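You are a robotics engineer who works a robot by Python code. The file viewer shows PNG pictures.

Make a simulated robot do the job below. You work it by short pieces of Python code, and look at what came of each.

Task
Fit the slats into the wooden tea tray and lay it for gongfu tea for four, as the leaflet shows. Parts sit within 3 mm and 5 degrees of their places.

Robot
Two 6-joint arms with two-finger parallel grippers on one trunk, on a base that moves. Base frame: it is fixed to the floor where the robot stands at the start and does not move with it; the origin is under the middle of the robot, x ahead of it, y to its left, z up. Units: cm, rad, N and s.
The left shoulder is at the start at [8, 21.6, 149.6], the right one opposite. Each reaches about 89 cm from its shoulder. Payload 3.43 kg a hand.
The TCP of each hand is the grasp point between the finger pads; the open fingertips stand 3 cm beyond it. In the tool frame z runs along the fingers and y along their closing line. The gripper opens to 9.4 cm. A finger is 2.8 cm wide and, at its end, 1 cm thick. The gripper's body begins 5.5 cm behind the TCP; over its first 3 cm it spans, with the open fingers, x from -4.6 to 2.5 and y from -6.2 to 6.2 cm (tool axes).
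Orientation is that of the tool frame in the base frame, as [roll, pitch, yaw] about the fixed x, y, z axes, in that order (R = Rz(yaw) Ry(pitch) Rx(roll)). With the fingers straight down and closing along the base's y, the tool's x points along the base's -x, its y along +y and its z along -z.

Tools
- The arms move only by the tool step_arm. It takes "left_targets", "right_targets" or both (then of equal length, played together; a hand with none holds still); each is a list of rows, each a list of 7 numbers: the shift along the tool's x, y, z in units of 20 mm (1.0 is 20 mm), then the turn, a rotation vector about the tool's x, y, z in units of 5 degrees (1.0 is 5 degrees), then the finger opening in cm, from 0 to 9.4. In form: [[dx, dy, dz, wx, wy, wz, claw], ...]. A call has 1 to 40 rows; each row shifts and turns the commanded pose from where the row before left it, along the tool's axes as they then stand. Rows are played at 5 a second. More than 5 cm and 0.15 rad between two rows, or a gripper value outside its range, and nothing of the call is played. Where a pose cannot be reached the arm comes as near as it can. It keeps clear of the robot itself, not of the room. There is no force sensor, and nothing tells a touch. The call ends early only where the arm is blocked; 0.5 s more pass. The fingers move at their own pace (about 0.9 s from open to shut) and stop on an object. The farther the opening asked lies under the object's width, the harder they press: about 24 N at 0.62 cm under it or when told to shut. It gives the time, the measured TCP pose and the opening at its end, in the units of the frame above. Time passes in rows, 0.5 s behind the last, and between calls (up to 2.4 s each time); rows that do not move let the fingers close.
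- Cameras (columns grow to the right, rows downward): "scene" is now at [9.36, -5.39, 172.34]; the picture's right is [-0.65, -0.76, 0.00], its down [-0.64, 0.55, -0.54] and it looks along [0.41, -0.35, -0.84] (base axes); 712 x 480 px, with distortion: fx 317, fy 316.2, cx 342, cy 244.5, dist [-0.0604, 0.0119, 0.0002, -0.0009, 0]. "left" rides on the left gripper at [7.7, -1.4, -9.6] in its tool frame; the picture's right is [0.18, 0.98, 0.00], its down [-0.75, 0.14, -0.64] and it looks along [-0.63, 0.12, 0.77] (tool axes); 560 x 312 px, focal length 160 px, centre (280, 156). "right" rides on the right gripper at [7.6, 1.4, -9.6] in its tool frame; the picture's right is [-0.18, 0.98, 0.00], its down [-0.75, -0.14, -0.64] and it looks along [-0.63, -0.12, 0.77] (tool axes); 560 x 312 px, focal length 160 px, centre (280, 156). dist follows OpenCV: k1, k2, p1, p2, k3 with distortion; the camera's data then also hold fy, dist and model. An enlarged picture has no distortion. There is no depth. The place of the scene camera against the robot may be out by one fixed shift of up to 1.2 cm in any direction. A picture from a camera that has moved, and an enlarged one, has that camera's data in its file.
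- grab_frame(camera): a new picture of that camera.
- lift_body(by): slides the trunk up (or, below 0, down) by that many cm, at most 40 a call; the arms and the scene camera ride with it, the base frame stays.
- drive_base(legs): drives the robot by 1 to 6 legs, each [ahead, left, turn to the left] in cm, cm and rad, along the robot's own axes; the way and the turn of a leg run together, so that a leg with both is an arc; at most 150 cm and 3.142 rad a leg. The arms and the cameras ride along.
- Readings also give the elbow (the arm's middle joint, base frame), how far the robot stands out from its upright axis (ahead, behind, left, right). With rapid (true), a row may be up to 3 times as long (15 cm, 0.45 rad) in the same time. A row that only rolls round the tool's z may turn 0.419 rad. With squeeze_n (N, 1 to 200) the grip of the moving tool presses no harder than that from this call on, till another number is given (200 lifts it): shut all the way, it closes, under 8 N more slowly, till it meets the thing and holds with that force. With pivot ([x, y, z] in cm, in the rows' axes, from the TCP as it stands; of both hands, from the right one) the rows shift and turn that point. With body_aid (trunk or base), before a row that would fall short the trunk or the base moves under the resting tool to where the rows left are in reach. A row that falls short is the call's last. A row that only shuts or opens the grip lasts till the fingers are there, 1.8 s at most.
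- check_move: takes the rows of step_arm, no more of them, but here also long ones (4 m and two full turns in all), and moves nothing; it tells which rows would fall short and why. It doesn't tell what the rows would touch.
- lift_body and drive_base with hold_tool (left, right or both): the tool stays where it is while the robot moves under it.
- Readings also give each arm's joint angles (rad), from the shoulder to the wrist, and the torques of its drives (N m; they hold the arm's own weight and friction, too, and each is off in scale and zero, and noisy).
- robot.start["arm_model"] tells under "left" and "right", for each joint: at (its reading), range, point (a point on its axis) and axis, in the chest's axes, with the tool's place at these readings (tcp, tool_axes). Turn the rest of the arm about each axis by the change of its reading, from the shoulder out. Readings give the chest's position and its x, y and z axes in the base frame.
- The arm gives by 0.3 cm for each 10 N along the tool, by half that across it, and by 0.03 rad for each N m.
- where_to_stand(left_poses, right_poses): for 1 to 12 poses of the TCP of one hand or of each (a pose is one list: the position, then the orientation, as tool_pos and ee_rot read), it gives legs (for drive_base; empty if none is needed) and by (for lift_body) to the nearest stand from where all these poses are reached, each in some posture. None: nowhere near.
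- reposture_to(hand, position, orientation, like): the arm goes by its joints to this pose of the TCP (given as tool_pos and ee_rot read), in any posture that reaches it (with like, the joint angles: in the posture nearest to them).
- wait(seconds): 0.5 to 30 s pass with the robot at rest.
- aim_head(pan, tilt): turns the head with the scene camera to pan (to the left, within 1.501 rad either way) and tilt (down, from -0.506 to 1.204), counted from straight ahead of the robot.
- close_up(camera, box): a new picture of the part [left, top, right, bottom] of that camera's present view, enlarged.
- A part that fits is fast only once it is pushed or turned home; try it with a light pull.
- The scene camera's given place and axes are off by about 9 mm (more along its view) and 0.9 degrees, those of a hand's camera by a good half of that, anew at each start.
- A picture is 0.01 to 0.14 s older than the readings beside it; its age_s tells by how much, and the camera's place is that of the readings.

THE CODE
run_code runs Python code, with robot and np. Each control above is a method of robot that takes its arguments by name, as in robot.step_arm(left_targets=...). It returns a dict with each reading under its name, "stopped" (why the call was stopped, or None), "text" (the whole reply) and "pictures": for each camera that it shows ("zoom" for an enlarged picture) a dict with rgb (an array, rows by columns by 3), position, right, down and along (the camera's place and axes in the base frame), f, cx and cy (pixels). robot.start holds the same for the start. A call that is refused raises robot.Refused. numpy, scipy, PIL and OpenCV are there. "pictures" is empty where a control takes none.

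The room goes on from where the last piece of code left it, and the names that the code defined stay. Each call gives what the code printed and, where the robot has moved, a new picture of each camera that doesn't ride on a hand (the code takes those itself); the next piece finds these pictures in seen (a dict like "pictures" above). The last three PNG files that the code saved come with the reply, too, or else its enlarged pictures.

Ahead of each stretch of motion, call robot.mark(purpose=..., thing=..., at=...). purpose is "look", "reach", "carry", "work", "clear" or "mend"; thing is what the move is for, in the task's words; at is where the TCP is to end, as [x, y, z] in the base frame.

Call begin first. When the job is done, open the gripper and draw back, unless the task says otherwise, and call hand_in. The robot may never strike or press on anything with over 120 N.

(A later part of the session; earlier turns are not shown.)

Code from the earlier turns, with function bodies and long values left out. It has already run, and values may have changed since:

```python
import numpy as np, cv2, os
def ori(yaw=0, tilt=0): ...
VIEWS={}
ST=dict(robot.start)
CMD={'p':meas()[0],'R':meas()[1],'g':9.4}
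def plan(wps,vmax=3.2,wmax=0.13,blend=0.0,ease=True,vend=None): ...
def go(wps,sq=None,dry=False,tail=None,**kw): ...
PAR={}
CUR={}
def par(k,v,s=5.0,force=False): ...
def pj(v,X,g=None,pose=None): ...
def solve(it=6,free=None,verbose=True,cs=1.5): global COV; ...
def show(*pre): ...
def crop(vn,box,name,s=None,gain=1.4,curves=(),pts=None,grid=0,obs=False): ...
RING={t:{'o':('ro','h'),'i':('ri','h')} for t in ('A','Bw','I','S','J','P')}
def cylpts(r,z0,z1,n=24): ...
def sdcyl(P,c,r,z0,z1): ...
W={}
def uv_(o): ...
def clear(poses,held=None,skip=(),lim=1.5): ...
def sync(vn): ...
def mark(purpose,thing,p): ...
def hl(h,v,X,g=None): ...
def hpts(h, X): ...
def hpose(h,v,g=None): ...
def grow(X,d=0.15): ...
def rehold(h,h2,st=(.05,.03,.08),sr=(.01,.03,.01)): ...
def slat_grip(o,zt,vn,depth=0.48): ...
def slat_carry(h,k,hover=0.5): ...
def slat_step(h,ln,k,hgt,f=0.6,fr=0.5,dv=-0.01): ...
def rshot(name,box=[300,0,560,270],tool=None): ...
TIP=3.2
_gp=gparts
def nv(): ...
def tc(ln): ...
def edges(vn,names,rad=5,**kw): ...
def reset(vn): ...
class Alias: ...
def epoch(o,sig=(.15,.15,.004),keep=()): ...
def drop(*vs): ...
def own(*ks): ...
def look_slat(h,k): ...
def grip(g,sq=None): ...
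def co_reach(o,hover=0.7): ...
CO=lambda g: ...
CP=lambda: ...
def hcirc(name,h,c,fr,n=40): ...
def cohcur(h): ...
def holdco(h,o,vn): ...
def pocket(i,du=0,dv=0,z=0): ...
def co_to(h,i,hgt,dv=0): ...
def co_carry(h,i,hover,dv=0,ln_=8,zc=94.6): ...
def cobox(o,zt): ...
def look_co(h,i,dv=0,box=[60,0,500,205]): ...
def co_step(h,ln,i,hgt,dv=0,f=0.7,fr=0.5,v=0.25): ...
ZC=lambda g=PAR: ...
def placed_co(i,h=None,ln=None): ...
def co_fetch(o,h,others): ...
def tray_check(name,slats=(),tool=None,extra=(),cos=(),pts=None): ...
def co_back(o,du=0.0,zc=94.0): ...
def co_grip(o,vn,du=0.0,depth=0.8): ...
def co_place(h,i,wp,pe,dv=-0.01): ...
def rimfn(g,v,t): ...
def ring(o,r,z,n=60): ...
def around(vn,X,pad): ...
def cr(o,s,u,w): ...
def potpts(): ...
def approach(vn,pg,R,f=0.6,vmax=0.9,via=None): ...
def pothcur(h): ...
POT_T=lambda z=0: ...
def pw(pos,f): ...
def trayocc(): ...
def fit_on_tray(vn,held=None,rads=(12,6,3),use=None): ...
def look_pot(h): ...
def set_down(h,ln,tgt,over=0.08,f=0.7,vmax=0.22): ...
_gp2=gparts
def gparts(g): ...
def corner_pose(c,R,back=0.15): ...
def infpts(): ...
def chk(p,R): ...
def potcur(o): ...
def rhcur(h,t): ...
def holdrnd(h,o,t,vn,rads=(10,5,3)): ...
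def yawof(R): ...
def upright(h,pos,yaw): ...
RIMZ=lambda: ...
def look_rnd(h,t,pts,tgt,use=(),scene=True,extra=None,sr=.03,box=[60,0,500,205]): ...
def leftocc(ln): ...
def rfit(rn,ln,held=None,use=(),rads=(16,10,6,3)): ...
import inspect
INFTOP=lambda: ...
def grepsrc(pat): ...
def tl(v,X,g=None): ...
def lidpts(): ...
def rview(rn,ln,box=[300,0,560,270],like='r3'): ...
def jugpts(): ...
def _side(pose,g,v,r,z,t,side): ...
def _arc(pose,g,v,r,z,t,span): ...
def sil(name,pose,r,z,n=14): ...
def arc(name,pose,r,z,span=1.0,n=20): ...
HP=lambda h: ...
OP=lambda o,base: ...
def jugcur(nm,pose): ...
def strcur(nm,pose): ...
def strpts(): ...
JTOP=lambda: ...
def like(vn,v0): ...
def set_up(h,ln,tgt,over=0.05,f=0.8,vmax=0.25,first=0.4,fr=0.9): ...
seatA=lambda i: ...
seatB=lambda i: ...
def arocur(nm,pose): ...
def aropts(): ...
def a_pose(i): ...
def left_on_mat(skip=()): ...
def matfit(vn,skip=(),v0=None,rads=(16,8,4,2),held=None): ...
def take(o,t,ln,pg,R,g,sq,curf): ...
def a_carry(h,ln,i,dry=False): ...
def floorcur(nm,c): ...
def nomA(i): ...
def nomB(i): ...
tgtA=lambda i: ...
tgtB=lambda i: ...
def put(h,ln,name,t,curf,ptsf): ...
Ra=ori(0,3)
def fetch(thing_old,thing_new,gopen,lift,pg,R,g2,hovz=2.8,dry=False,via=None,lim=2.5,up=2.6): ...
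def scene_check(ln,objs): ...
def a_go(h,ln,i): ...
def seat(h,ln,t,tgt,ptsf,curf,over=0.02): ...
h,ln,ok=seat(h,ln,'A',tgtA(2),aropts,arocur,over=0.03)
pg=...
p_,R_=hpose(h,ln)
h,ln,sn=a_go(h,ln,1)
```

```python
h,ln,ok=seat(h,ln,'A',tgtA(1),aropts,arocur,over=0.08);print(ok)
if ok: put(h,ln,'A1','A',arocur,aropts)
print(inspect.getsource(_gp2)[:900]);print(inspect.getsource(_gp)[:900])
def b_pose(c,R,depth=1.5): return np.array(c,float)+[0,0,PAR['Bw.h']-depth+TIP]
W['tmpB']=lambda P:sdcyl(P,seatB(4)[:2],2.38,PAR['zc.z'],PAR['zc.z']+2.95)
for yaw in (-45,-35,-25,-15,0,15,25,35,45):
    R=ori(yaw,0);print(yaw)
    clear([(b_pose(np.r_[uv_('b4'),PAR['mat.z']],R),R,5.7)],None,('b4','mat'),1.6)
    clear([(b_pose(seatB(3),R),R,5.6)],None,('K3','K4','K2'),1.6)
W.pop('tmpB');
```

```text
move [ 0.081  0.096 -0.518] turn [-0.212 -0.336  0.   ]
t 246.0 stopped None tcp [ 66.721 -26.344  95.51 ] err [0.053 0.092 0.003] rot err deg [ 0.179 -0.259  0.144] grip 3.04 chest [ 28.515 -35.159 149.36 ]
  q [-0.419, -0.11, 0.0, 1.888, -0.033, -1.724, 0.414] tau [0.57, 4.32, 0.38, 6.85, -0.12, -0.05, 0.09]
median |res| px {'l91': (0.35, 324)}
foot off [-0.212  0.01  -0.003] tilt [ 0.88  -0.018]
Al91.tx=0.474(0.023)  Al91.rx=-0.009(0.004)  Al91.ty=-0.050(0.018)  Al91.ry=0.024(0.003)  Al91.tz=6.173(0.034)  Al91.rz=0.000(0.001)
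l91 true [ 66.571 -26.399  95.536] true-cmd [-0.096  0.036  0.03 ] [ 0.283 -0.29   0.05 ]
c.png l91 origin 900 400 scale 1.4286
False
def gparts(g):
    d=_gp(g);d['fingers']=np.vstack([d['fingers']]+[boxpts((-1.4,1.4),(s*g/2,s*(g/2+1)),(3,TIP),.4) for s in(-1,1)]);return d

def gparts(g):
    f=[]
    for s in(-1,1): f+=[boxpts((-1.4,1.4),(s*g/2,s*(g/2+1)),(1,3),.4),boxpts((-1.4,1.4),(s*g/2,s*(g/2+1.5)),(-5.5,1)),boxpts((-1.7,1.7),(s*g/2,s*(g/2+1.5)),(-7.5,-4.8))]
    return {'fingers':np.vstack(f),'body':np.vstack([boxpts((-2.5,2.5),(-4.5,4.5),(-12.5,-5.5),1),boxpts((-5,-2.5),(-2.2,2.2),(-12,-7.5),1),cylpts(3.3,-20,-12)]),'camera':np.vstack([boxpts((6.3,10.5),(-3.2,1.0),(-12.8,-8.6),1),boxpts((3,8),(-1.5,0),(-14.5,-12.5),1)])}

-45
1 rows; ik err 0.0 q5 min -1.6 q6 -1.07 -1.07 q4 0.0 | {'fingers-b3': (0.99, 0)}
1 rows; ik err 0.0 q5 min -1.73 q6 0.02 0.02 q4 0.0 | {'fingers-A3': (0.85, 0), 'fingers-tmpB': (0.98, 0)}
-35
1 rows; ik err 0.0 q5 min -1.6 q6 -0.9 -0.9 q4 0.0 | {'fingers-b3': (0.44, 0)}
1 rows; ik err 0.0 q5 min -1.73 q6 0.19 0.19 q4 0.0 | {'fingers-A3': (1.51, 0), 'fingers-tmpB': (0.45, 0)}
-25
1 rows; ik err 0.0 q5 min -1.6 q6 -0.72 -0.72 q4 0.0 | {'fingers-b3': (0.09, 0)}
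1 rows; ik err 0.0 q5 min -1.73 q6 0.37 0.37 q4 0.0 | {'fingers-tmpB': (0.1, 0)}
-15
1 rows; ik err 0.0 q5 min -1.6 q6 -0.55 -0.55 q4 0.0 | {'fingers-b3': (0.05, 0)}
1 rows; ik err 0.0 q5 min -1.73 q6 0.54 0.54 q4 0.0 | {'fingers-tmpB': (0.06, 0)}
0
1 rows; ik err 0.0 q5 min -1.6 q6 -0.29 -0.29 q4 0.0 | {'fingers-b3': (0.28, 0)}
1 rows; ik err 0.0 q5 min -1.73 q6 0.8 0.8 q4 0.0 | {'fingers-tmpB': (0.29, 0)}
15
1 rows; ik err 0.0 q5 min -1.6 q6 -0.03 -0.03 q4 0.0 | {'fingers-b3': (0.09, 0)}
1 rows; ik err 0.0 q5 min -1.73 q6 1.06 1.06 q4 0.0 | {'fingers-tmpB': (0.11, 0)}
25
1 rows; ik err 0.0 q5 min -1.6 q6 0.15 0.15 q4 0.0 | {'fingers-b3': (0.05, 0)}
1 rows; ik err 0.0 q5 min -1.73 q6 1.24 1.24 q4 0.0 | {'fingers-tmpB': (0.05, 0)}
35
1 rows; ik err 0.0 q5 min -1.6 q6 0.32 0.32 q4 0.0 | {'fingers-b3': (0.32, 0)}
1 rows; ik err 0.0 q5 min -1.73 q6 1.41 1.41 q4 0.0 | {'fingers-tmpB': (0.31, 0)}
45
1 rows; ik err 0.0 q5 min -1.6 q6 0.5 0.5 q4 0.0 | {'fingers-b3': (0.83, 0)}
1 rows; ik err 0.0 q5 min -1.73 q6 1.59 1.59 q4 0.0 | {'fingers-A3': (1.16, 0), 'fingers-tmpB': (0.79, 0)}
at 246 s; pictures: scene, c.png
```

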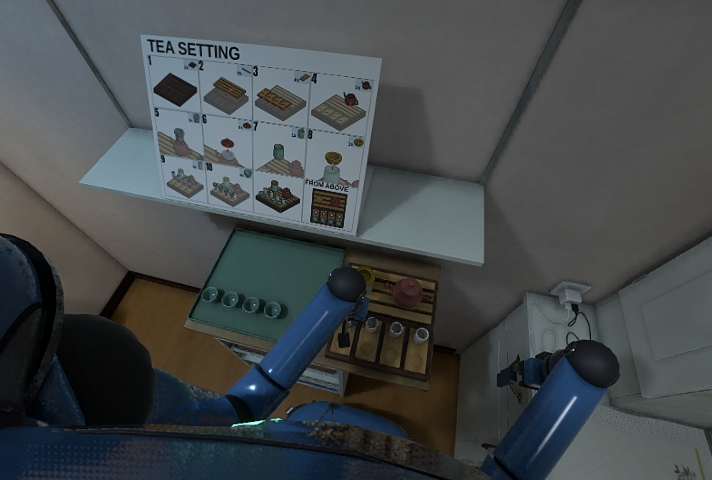

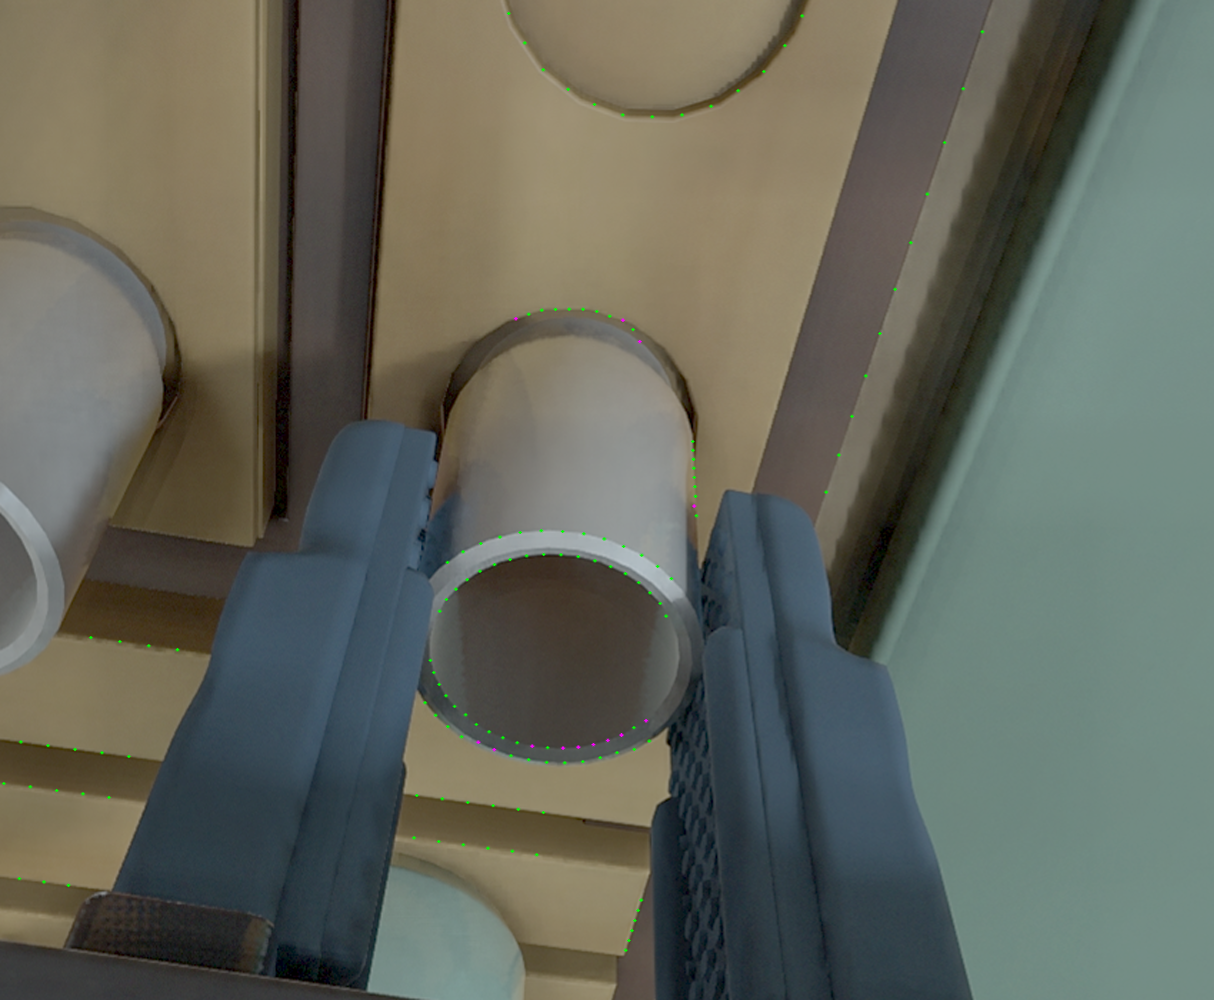

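```python
rehold('Al90',h,st=(.1,.04,.1),sr=(.03,.03,.001))
for rad in (3,2):
    edges(ln,h+'.',rad);solve(3,free=own(h),verbose=rad==2)
p,R=hpose(h,ln);print('foot off',p-tgtA(1),p-nomA(1),p-seatA(1),'tilt',np.degrees(R[:2,2]));show(h+'.')
crop(ln,[1150,550,1500,980],'a.png',obs=True,gain=2);
```

```text
median |res| px {'l91': (0.27, 81)}
foot off [-0.084  0.049 -0.045] [-0.079  0.077 -0.045] [-0.088  0.021 -0.045] tilt [-0.125 -0.393]
Al91.tx=0.348(0.021)  Al91.rx=-0.002(0.004)  Al91.ty=-0.011(0.016)  Al91.ry=0.007(0.003)  Al91.tz=6.223(0.034)  Al91.rz=0.000(0.001)
a.png l91 origin 1150 550 scale 2.3256
at 246 s; pictures: a.png
```

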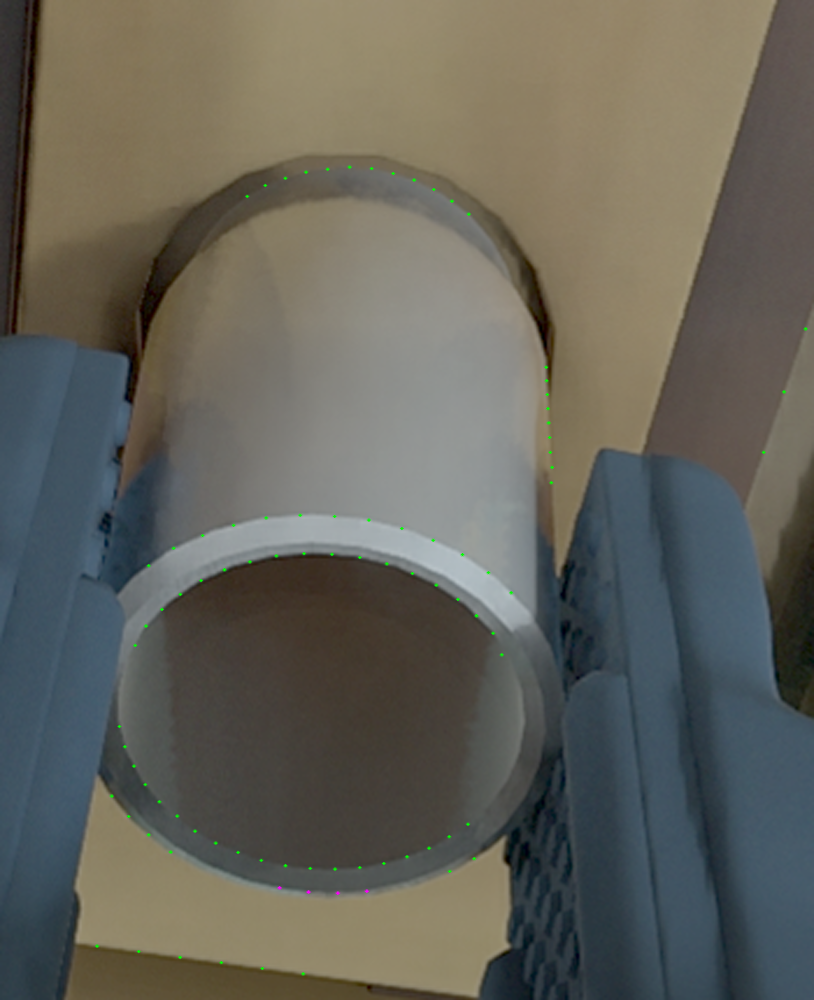

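```python
put(h,ln,'A1','A',arocur,aropts)
Rb=ori(-45,0)
def bp(i): return b_pose(np.r_[uv_(f'b{i}'),PAR['mat.z']],Rb)
pg=bp(4);ln=fetch('aroma cup','tea bowl',4.3,4.2,pg,Rb,6.0,hovz=2.2,up=4.0)
crop(ln,None,'a.png',obs=True);scene_check(ln,['A4','A3','A2','A1'])
```

```text
17 rows; ik err 0.0 q5 min -1.85 q6 -1.07 0.41 q4 0.03 | {'fingers-A2': (1.65, 0), 'fingers-A1': (0.53, 0), 'fingers-b3': (1.19, 16), 'fingers-b4': (0.94, 16)}
every row is in reach
t 246.8 stopped None tcp [ 66.743 -26.344  95.48 ] err [ 0.172  0.055 -0.056] rot err deg [-0.104  0.031  0.094] grip 4.33 chest [ 28.52  -35.145 149.36 ]
  q [-0.419, -0.11, 0.0, 1.888, -0.033, -1.723, 0.414] tau [0.35, 4.9, 0.78, 6.51, -0.13, -0.01, 0.07]
t 250.5 stopped None tcp [65.303 -5.095 91.92 ] err [ 0.037  0.019 -0.17 ] rot err deg [-0.429 -0.057 -0.127] grip 6.03 chest [ 28.506 -35.14  149.36 ]
  q [0.297, -0.152, 0.0, 1.819, 0.007, -1.669, -1.082] tau [-0.54, 4.77, 0.54, 6.3, -0.05, -0.03, 0.08]
median |res| px {'l92': (0.18, 133)}
l92 true [65.333 -5.035 91.867] true-cmd [ 0.067  0.079 -0.223] [-0.473 -0.089 -0.199]
a.png l92 origin 0 0 scale 0.5305
median |res| px {'sl92': (0.08, 376)}
A4 from recess [0.039 0.056] from plan [0.021 0.005]
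A3 from recess [0.061 0.1  ] from plan [0.004 0.091]
A2 from recess [-0.045  0.022] from plan [-0.078 -0.053]
A1 from recess [-0.078  0.017] from plan [-0.069  0.073]
b.png sl92 origin 0 0 scale 1.2626
at 251 s; pictures: scene, a.png, b.png
```

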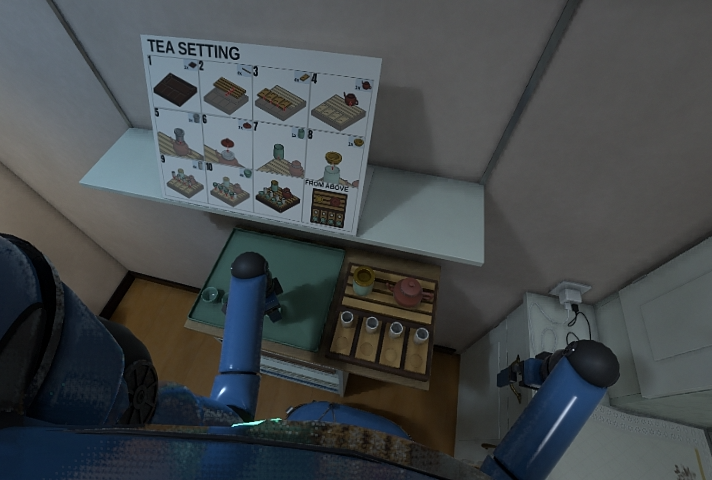

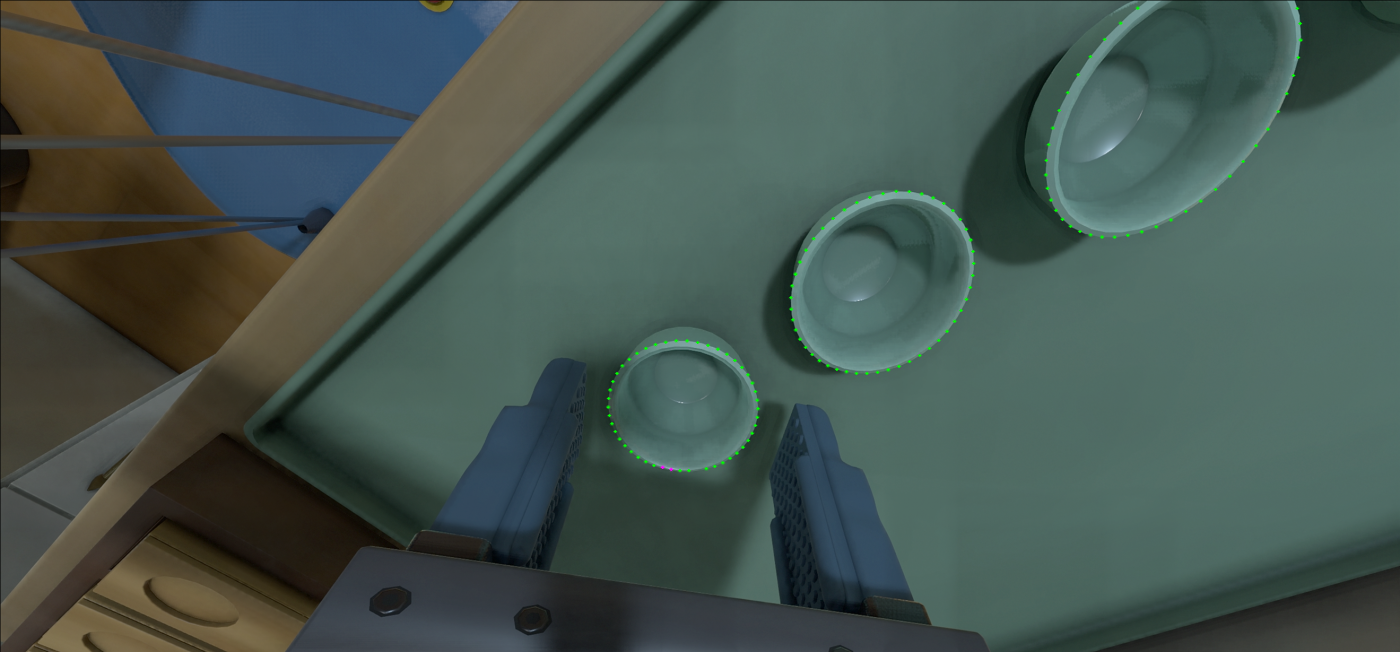

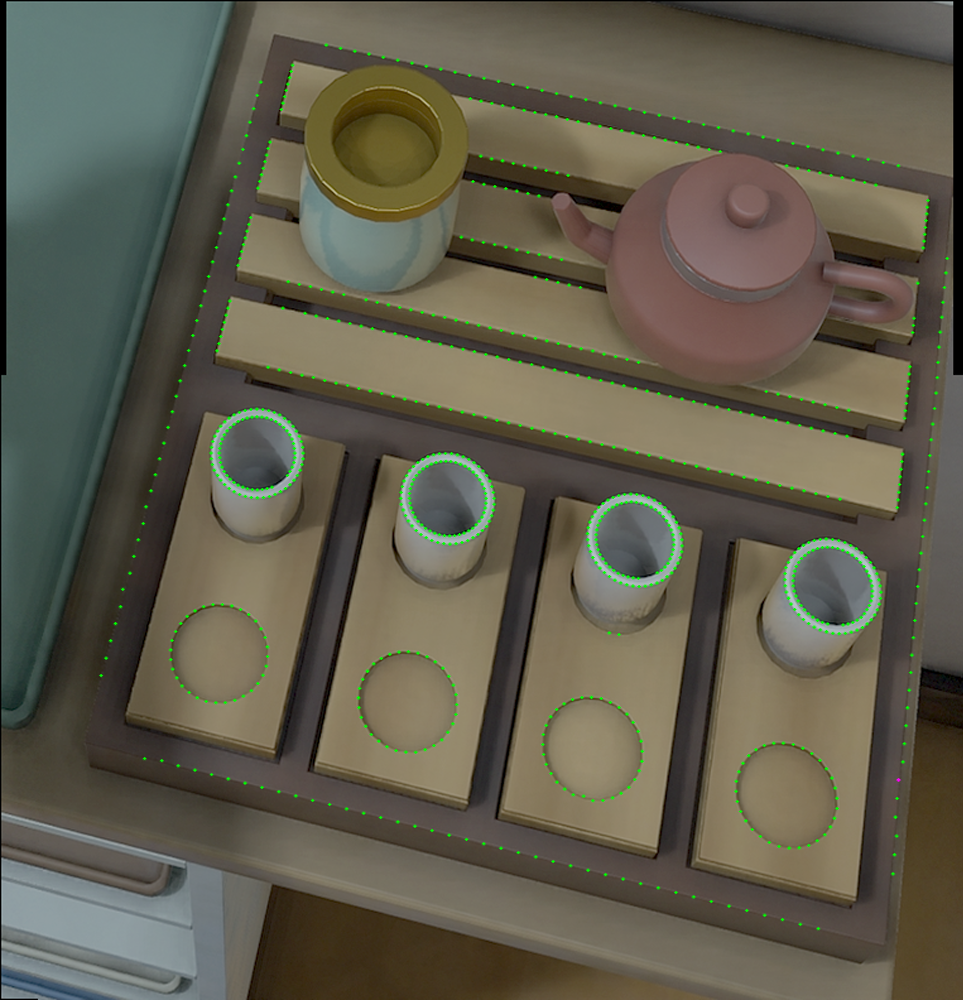

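```python
par('Bw.ri',2.12,.1,True);par('Bw.rq',1.0,.2,True);par('Bw.hq',0.65,.3,True);par('Bw.rs',2.25,.15,True);par('Bw.hs',1.55,.4,True);par('Bw.rf',1.35,.2,True)
def fullring(name,pose,r,z,n=30):
    def fn(g,v,t):
        p,R=pose(g,v);a=np.asarray(t)*2*np.pi*(n-1)/n
        return p+np.stack([g[r]*np.cos(a),g[r]*np.sin(a),g[z]+0*a],1)@R.T
    CUR[name]=dict(fn=fn,n=n)
def bowlcur(nm,pose):
    fullring(nm+'.i',pose,'Bw.ri','Bw.h',48);fullring(nm+'.q',pose,'Bw.rq','Bw.hq');arc(nm+'.c',pose,'Bw.rs','Bw.hs',0.6,12)
for i in (4,3,2,1): bowlcur(f'b{i}',OP(f'b{i}','mat.z'))
arc('bf4',OP('b4','mat.z'),'Bw.rf',-0.09,0.8,16)
crop(ln,[1100,300,1900,950],'a.png',curves=['b4.i','b4.q','b4.c','b3.i','b3.q','b3.c'],gain=1.6);
crop('l67',[2050,200,2639,850],'b.png',curves=['b4.i','b4.o','b4.c','bf4'],gain=1.8);
```

```text
a.png l92 origin 1100 300 scale 1.5385
b.png l67 origin 2050 200 scale 1.5385
at 251 s; pictures: a.png, b.png
```

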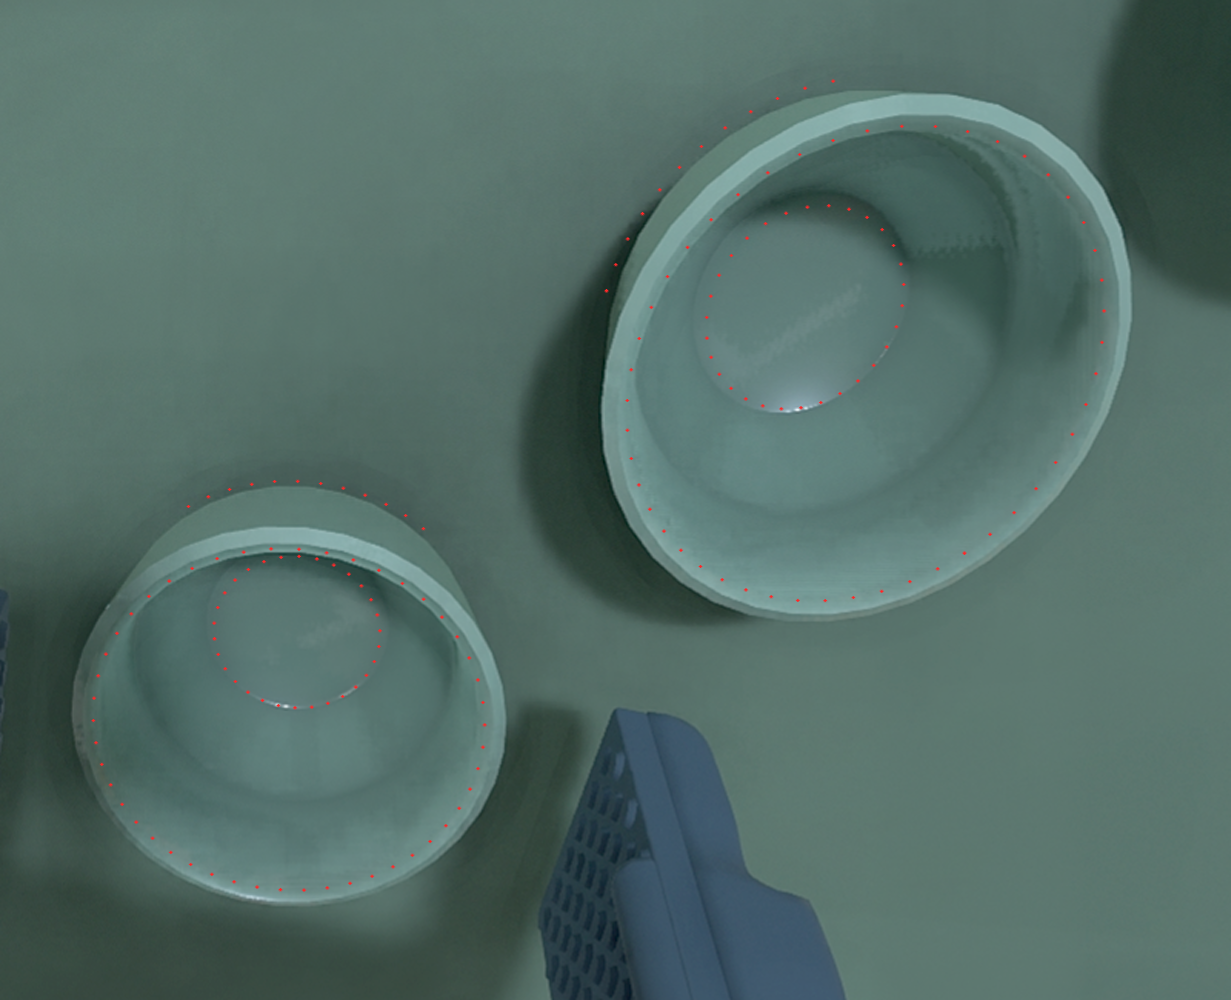

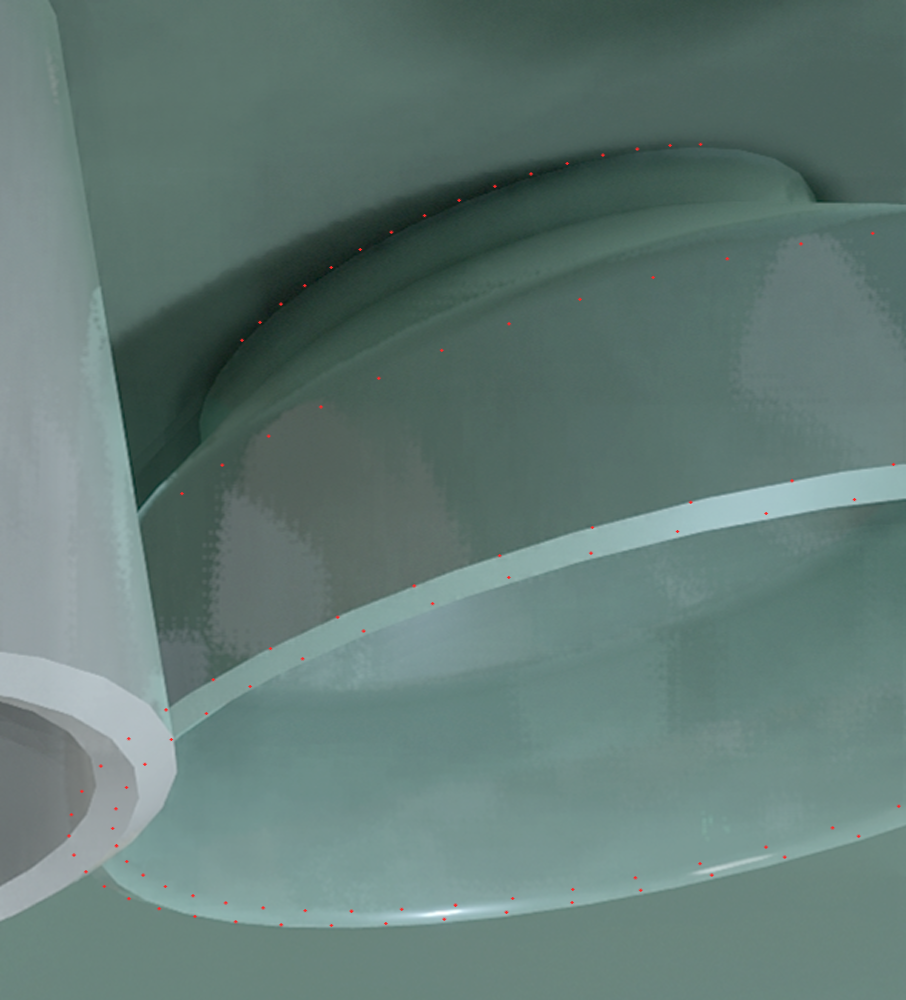

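```python
RING['Bw']={'o':('ro','h')}
for i in (4,3,2,1): CUR.pop(f'b{i}.i');CUR.pop(f'b{i}.q')
CUR.pop('bf4')
def bowlcur(nm,pose): arc(nm+'.c',pose,'Bw.rs','Bw.hs',0.5,14)
par('Bw.rs',2.12,.1,True);par('Bw.hs',1.33,.2,True)
for i in (4,3,2,1): bowlcur(f'b{i}',OP(f'b{i}','mat.z'))
for rad in (8,4,2):
    edges(ln,['b4.c','b3.c','b2.c'],rad,thr=.006);edges('l87',['b3.c','b4.c'],rad,thr=.006);edges('l67',['b4.c'],rad*2,thr=.006);solve(3,free=own('Bw.rs','Bw.hs'),verbose=rad==2,cs=max(1.5,rad/3))
show('Bw.');drop('l87','l67')
crop(ln,[1100,300,1900,950],'b.png',obs=True,gain=1.6)
def bowlpts(): return np.vstack([cylpts(1.35,-0.09,0.45),cylpts(1.75,0.45,0.9),cylpts(2.15,0.9,1.4),cylpts(2.36,1.4,2.95)])
h,ln=take('b4','Bw',ln,pg,Rb,4.0,8,bowlcur)
```

```text
median |res| px {'l92': (0.5, 42), 'l87': (0.5, 26), 'l67': (1.1, 14)}
Bw.ro=2.351  Bw.ri=2.120  Bw.h=2.942  Bw.rq=1.000  Bw.hq=0.650  Bw.rs=2.062(0.009)  Bw.hs=1.201(0.012)  Bw.rf=1.350
b.png l92 origin 1100 300 scale 1.5385
t 251.6 stopped None tcp [65.335 -5.069 89.85 ] err [ 0.069  0.044 -0.04 ] rot err deg [-0.429 -0.057 -0.127] grip 6.03 chest [ 28.506 -35.14  149.36 ]
  q [0.293, -0.15, 0.0, 1.754, 0.007, -1.604, -1.08] tau [-0.2, 4.77, 0.57, 6.17, -0.04, -0.03, 0.08]
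median |res| px {'l93': (0.3, 170)}
l93 true [65.331 -5.127 89.854] true-cmd [ 0.065 -0.013 -0.036] [-0.454 -0.04  -0.185]
off [ 0.065 -0.013 -0.036] rim in tool [ 0.065 -0.028  1.664]
t 253.5 stopped None tcp [65.323 -5.042 89.83 ] err [ 0.057  0.072 -0.06 ] rot err deg [ 0.017  0.146 -0.298] grip 4.52 chest [ 28.525 -35.132 149.36 ]
  q [0.288, -0.152, 0.0, 1.754, -0.002, -1.604, -1.075] tau [-0.22, 5.1, 0.95, 5.67, -0.12, -0.02, 0.03]
median |res| px {'l94': (0.32, 110)}
l94 true [65.315 -5.097 89.849] true-cmd [ 0.049  0.016 -0.041] [ 0.012  0.106 -0.212]
median |res| px {'l94': (0.14, 44)}
Bb4.tx=0.005(0.032)  Bb4.rx=-0.001(0.007)  Bb4.ty=0.003(0.024)  Bb4.ry=-0.000(0.007)  Bb4.tz=4.612(0.038)  Bb4.rz=0.000(0.001)
moved [ 0.04   0.023 -0.011] tilt [-0.01   0.035]
a.png l94 origin 800 350 scale 1.25
at 253 s; pictures: scene, b.png, a.png
```

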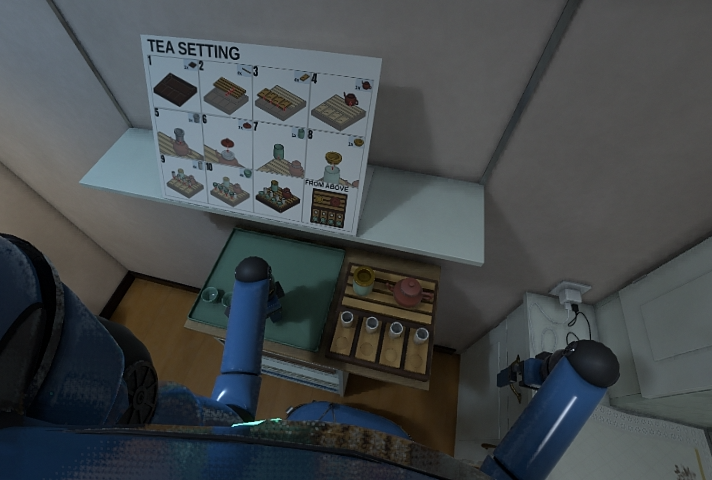

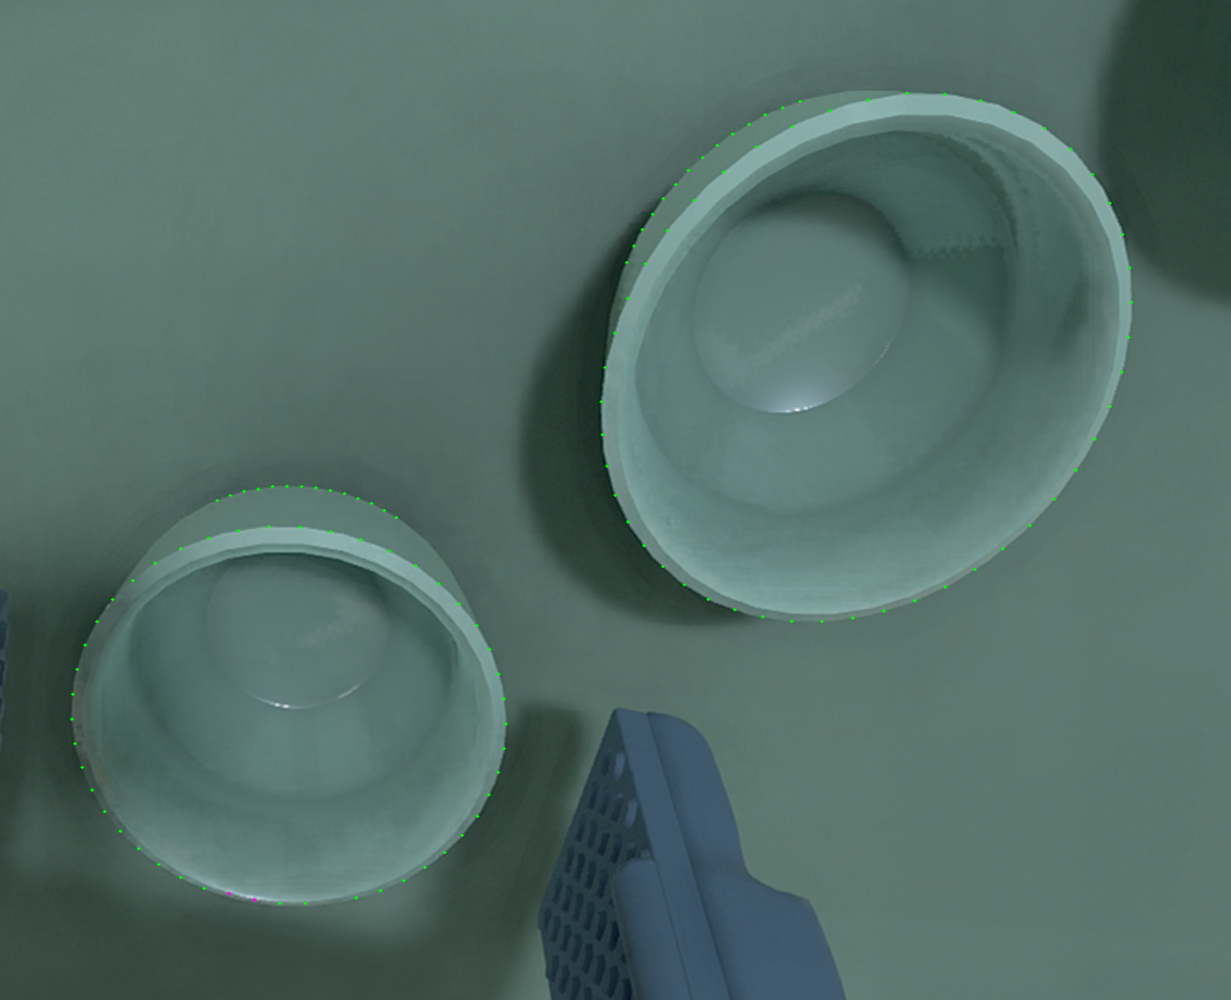

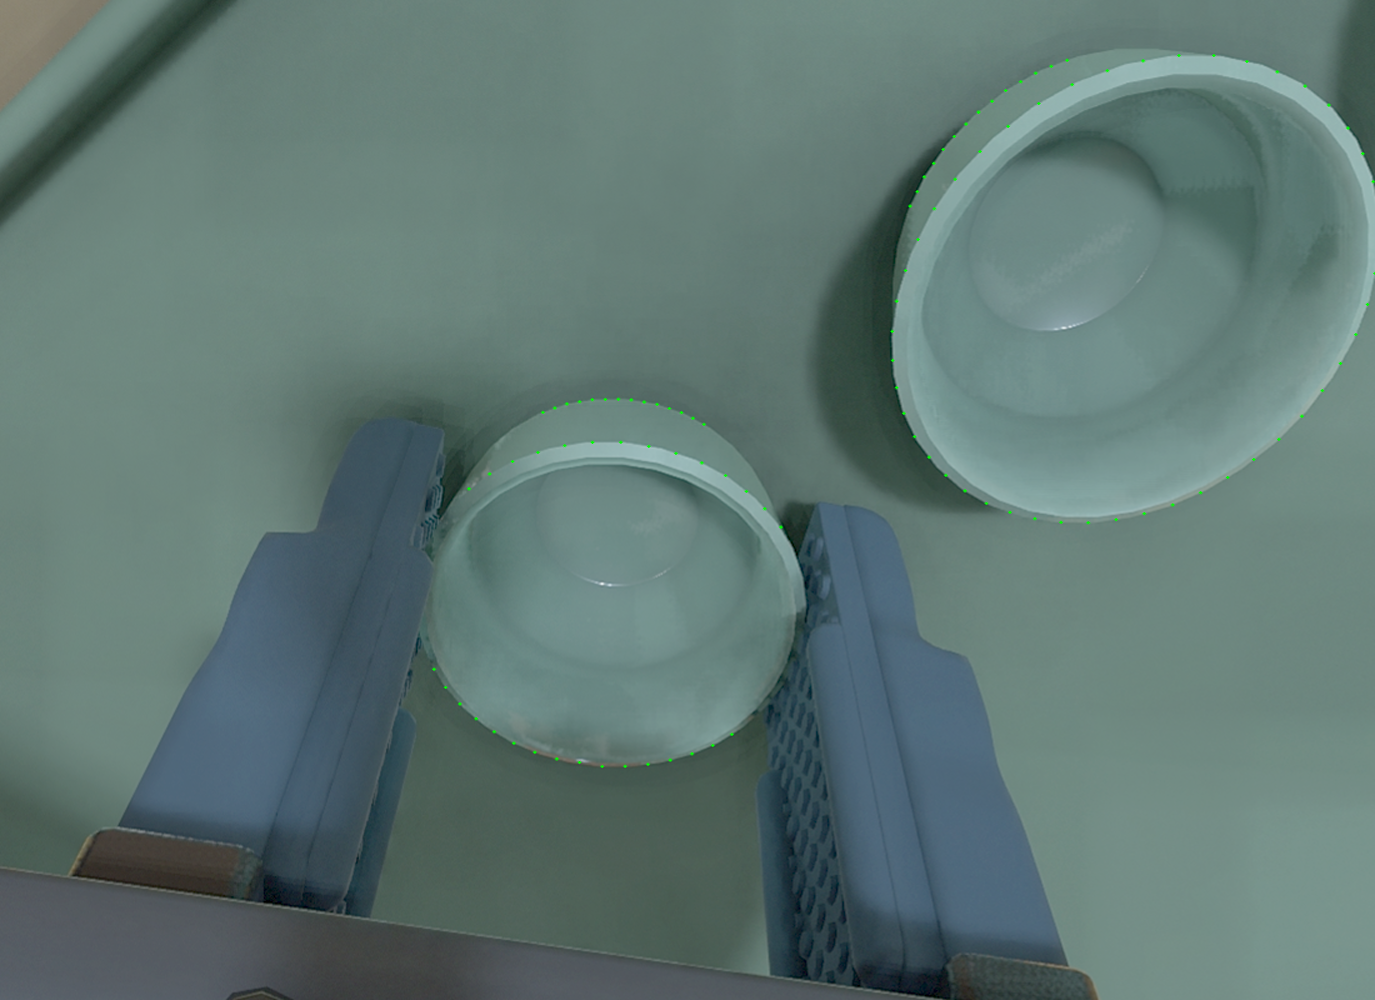

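```python
def b_go(h,ln,i,dry=False):
    ph,Rh=upright(h,tgtB(i)+[0,0,0.7],-44)
    sync(ln);p0=CMD['p'].copy();R0=CMD['R'].copy()
    zt=ph[2]+1.9
    wps=[(p0+[-0.3,-0.2,5.2],R0)]
    if i>1: wps+=[(np.array([59.7,-21.0,zt]),Rh),(np.array([60.0,ph[1]+1.0,zt]),Rh),(ph,Rh)]
    else: wps+=[(np.array([60.2,ph[1]+1.6,zt]),Rh),(ph,Rh)]
    rows,ps=plan(wps,blend=3.0,vmax=2.8);clear(ps,hpts(h,bowlpts()),(),2.5);txt=robot.check_move(left_targets=rows[:40])['text'];print(txt)
    if dry: return ps
    assert 'every row' in txt
    mark('carry','tea bowl',ph-[0,0,.7]);drop(ln)
    go(wps,blend=3.0,vmax=2.8)
    r=look_rnd(h,'Bw',bowlpts,tgtB(i),scene=False,extra=lambda h2:bowlcur(h2,HP(h2)))
    crop(r[1],[600,250,2000,1150],'b.png',obs=True,gain=2);return r
ps=b_go(h,ln,4,dry=True);print(np.array([p[0] for p in ps]).round(1))
```

```text
23 rows; ik err 0.0 q5 min -1.81 q6 -1.08 0.15 q4 0.0 | {'fingers-mat': (2.25, 0), 'held-mat': (0.76, 0), 'fingers-b3': (1.27, 0), 'held-b3': (1.77, 0), 'held-K1': (2.35, 12), 'fingers-A1': (2.31, 11), 'held-K2': (2.35, 14), 'held-K3': (2.23, 22), 'fingers-A2': (2.26, 14), 'fingers-A3': (2.37, 16), 'held-K4': (0.45, 22), 'fingers-A4': (0.98, 22), 'held-tray': (1.59, 22), 'fingers-K4': (1.94, 22), 'fingers-K3': (2.09, 22), 'held-A4': (1.67, 22)}
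every row is in reach
[[ 65.3  -5.1  90.7]
 [ 65.2  -5.2  92.3]
 [ 65.   -5.5  93.9]
 [ 64.6  -6.4  94.9]
 [ 64.1  -8.   95.3]
 [ 63.3 -10.4  95.5]
 [ 62.4 -13.   95.8]
 [ 61.5 -15.6  96. ]
 [ 60.6 -18.2  96.3]
 [ 60.  -20.9  96.5]
 [ 59.7 -23.7  96.6]
 [ 59.8 -26.5  96.6]
 [ 59.8 -29.3  96.6]
 [ 59.8 -32.1  96.6]
 [ 59.9 -34.9  96.6]
 [ 59.9 -37.7  96.6]
 [ 59.9 -40.1  96.6]
 [ 60.  -42.1  96.6]
 [ 60.  -43.6  96.6]
 [ 60.2 -44.6  96.3]
 [ 60.7 -45.2  95.7]
 [ 61.2 -45.6  95. ]
 [ 61.5 -45.8  94.7]]
at 253 s; pictures: scene
```

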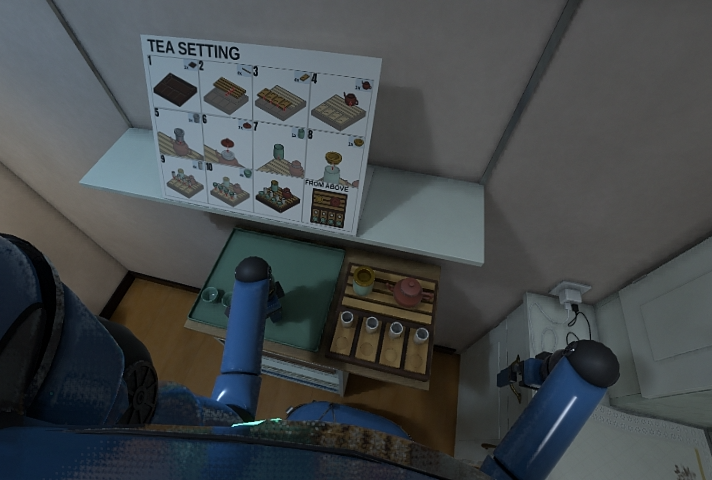

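```python
h,ln,sn=b_go(h,ln,4)
rview('r10',ln);rfit('r10',ln,held=hl(h,ln,grow(bowlpts(),.15)),use=['A4.o','A3.o'],rads=(10,6,3))
uv=pj(VIEWS['r10'],(seatB(4)+[0,0,2])[None])[0];print(uv)
arc('hf',HP(h),'A.rf',-0.09,1.0,20)
crop('r10',[uv[0]-350,uv[1]-300,uv[0]+350,uv[1]+300],'a.png',curves=[h+'.c',h+'.o','hf','K4.rn'],gain=2);
```

```text
23 rows; ik err 0.0 q5 min -1.81 q6 -1.08 0.15 q4 0.0 | {'fingers-mat': (2.25, 0), 'held-mat': (0.76, 0), 'fingers-b3': (1.27, 0), 'held-b3': (1.77, 0), 'held-K1': (2.35, 12), 'fingers-A1': (2.31, 11), 'held-K2': (2.35, 14), 'held-K3': (2.23, 22), 'fingers-A2': (2.26, 14), 'fingers-A3': (2.37, 16), 'held-K4': (0.45, 22), 'fingers-A4': (0.98, 22), 'held-tray': (1.59, 22), 'fingers-K4': (1.94, 22), 'fingers-K3': (2.09, 22), 'held-A4': (1.67, 22)}
every row is in reach
t 258.5 stopped None tcp [ 61.709 -45.776  94.82 ] err [0.172 0.033 0.16 ] rot err deg [-0.396  0.062  0.307] grip 4.52 chest [ 28.515 -35.159 149.36 ]
  q [-0.901, 0.143, 0.0, 1.581, 0.007, -1.723, 0.143] tau [-0.28, 7.97, 0.79, 5.89, -0.1, -0.1, -0.03]
median |res| px {'l95': (0.36, 277)}
foot off [0.115 0.024 0.87 ] tilt [0.125 0.316]
Bl95.tx=0.002(0.034)  Bl95.rx=-0.000(0.008)  Bl95.ty=0.004(0.024)  Bl95.ry=0.000(0.007)  Bl95.tz=4.610(0.038)  Bl95.rz=0.000(0.001)
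l95 true [ 61.656 -45.757  94.828] true-cmd [0.12  0.053 0.168] [-0.333  0.093  0.293]
b.png l95 origin 600 250 scale 1.0
median |res| px {'r10': (0.43, 173)}
[1135.235  472.367]
a.png r10 origin 785 172 scale 1.6667
at 258 s; pictures: scene, b.png, a.png
```

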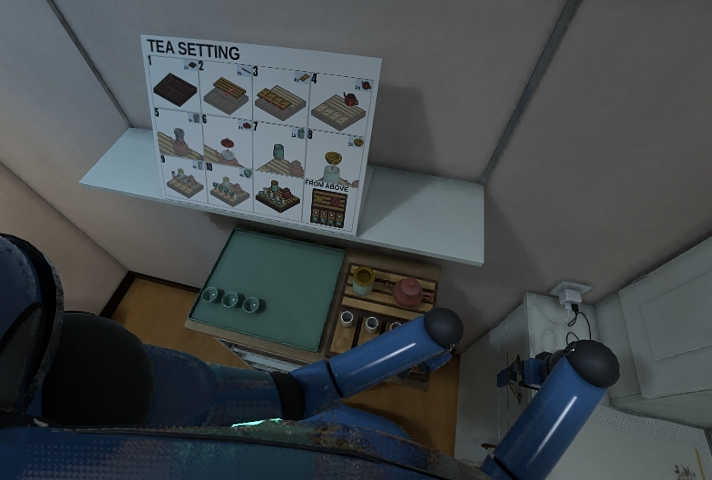

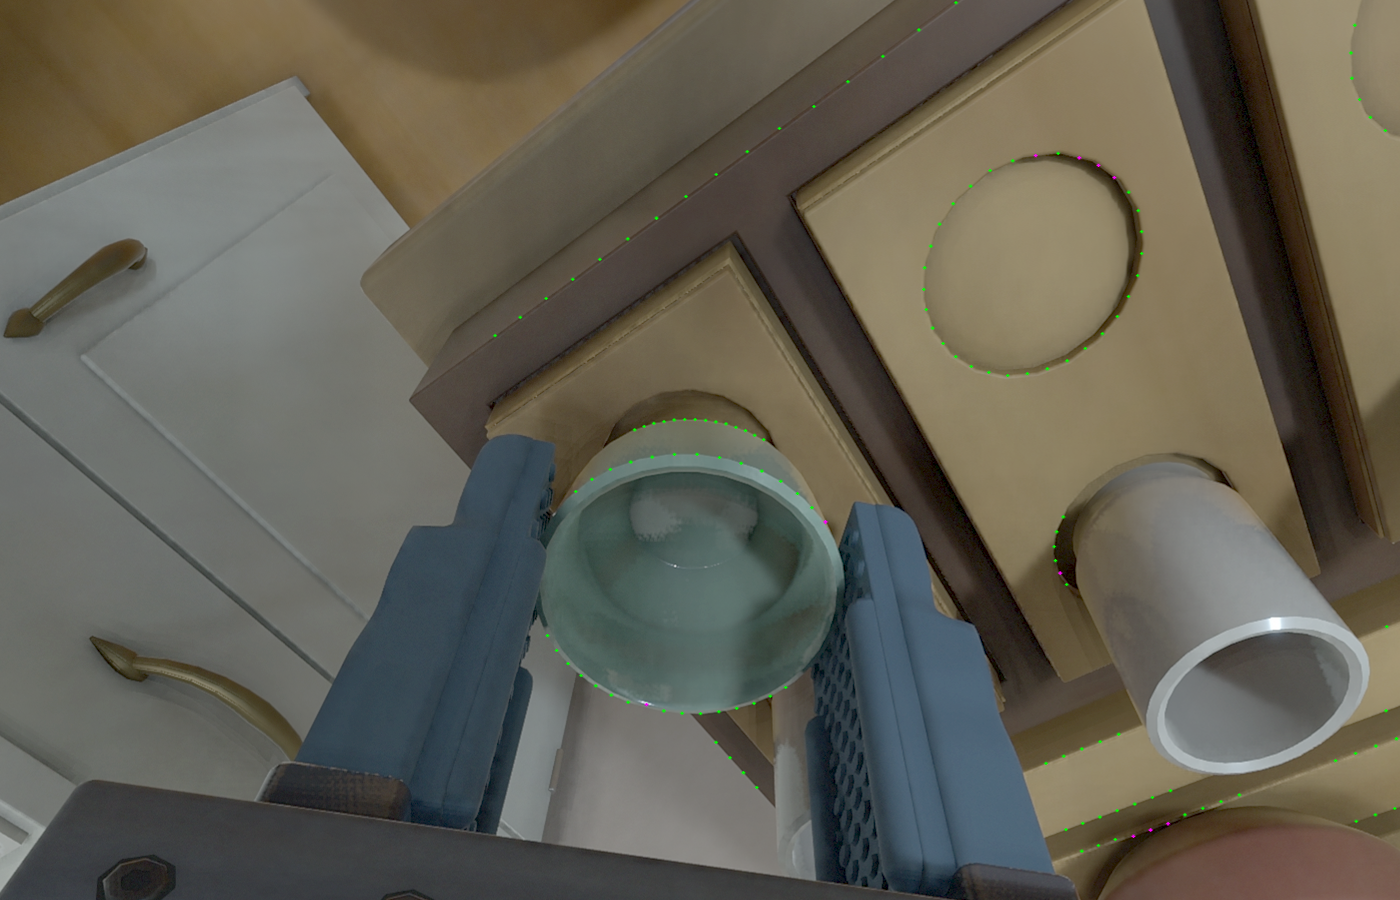

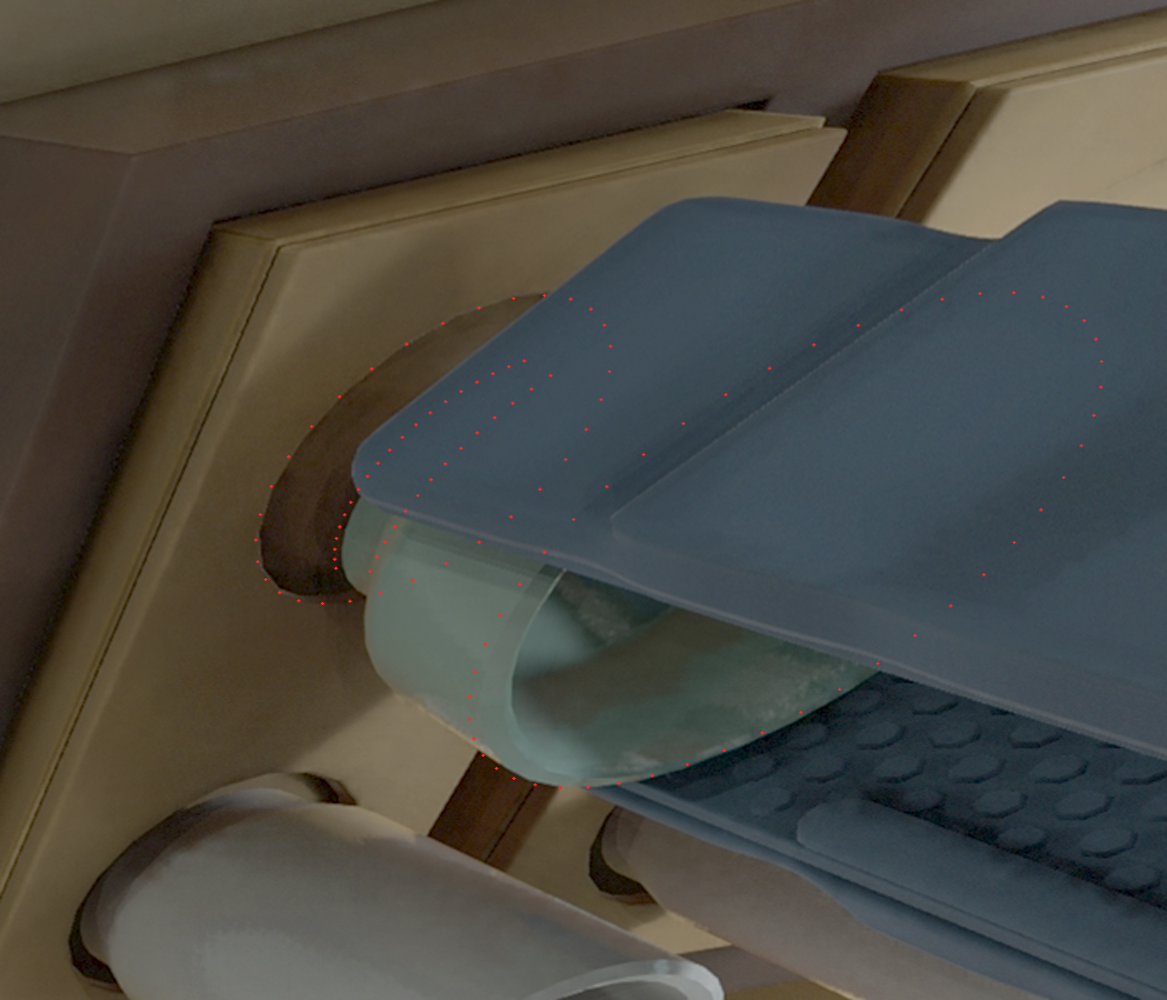

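```python
crop(ln,[1100,550,1500,800],'a.png',curves=['K4.rn'],gain=2.2)
drop('r10')
h,ln,ok=seat(h,ln,'Bw',tgtB(4),bowlpts,bowlcur,over=0.0);print(ok)
rview('r11',ln);crop('r11',[uv[0]-350,uv[1]-300,uv[0]+350,uv[1]+300],'b.png',gain=2);
```

```text
a.png l95 origin 1100 550 scale 3.5
move [-0.115 -0.024 -0.87 ] turn [ 0.316 -0.125  0.   ]
t 259.5 stopped None tcp [ 61.62 -45.75  94.02] err [0.061 0.039 0.061] rot err deg [-0.22   0.031  0.014] grip 4.52 chest [ 28.524 -35.155 149.36 ]
  q [-0.904, 0.143, 0.0, 1.555, 0.005, -1.696, 0.145] tau [0.47, 8.18, 1.25, 5.96, -0.11, -0.12, -0.02]
median |res| px {'l96': (0.39, 258)}
foot off [ 0.025 -0.025  0.027] tilt [0.176 0.359]
Bl96.tx=0.005(0.035)  Bl96.rx=-0.000(0.009)  Bl96.ty=0.003(0.026)  Bl96.ry=0.001(0.007)  Bl96.tz=4.607(0.041)  Bl96.rz=0.000(0.001)
l96 true [ 61.571 -45.803  93.983] true-cmd [ 0.012 -0.014  0.025] [-0.216  0.089 -0.035]
c.png l96 origin 900 400 scale 1.4286
True
b.png r11 origin 785 172 scale 1.6667
at 259 s; pictures: scene, a.png, c.png, b.png
```

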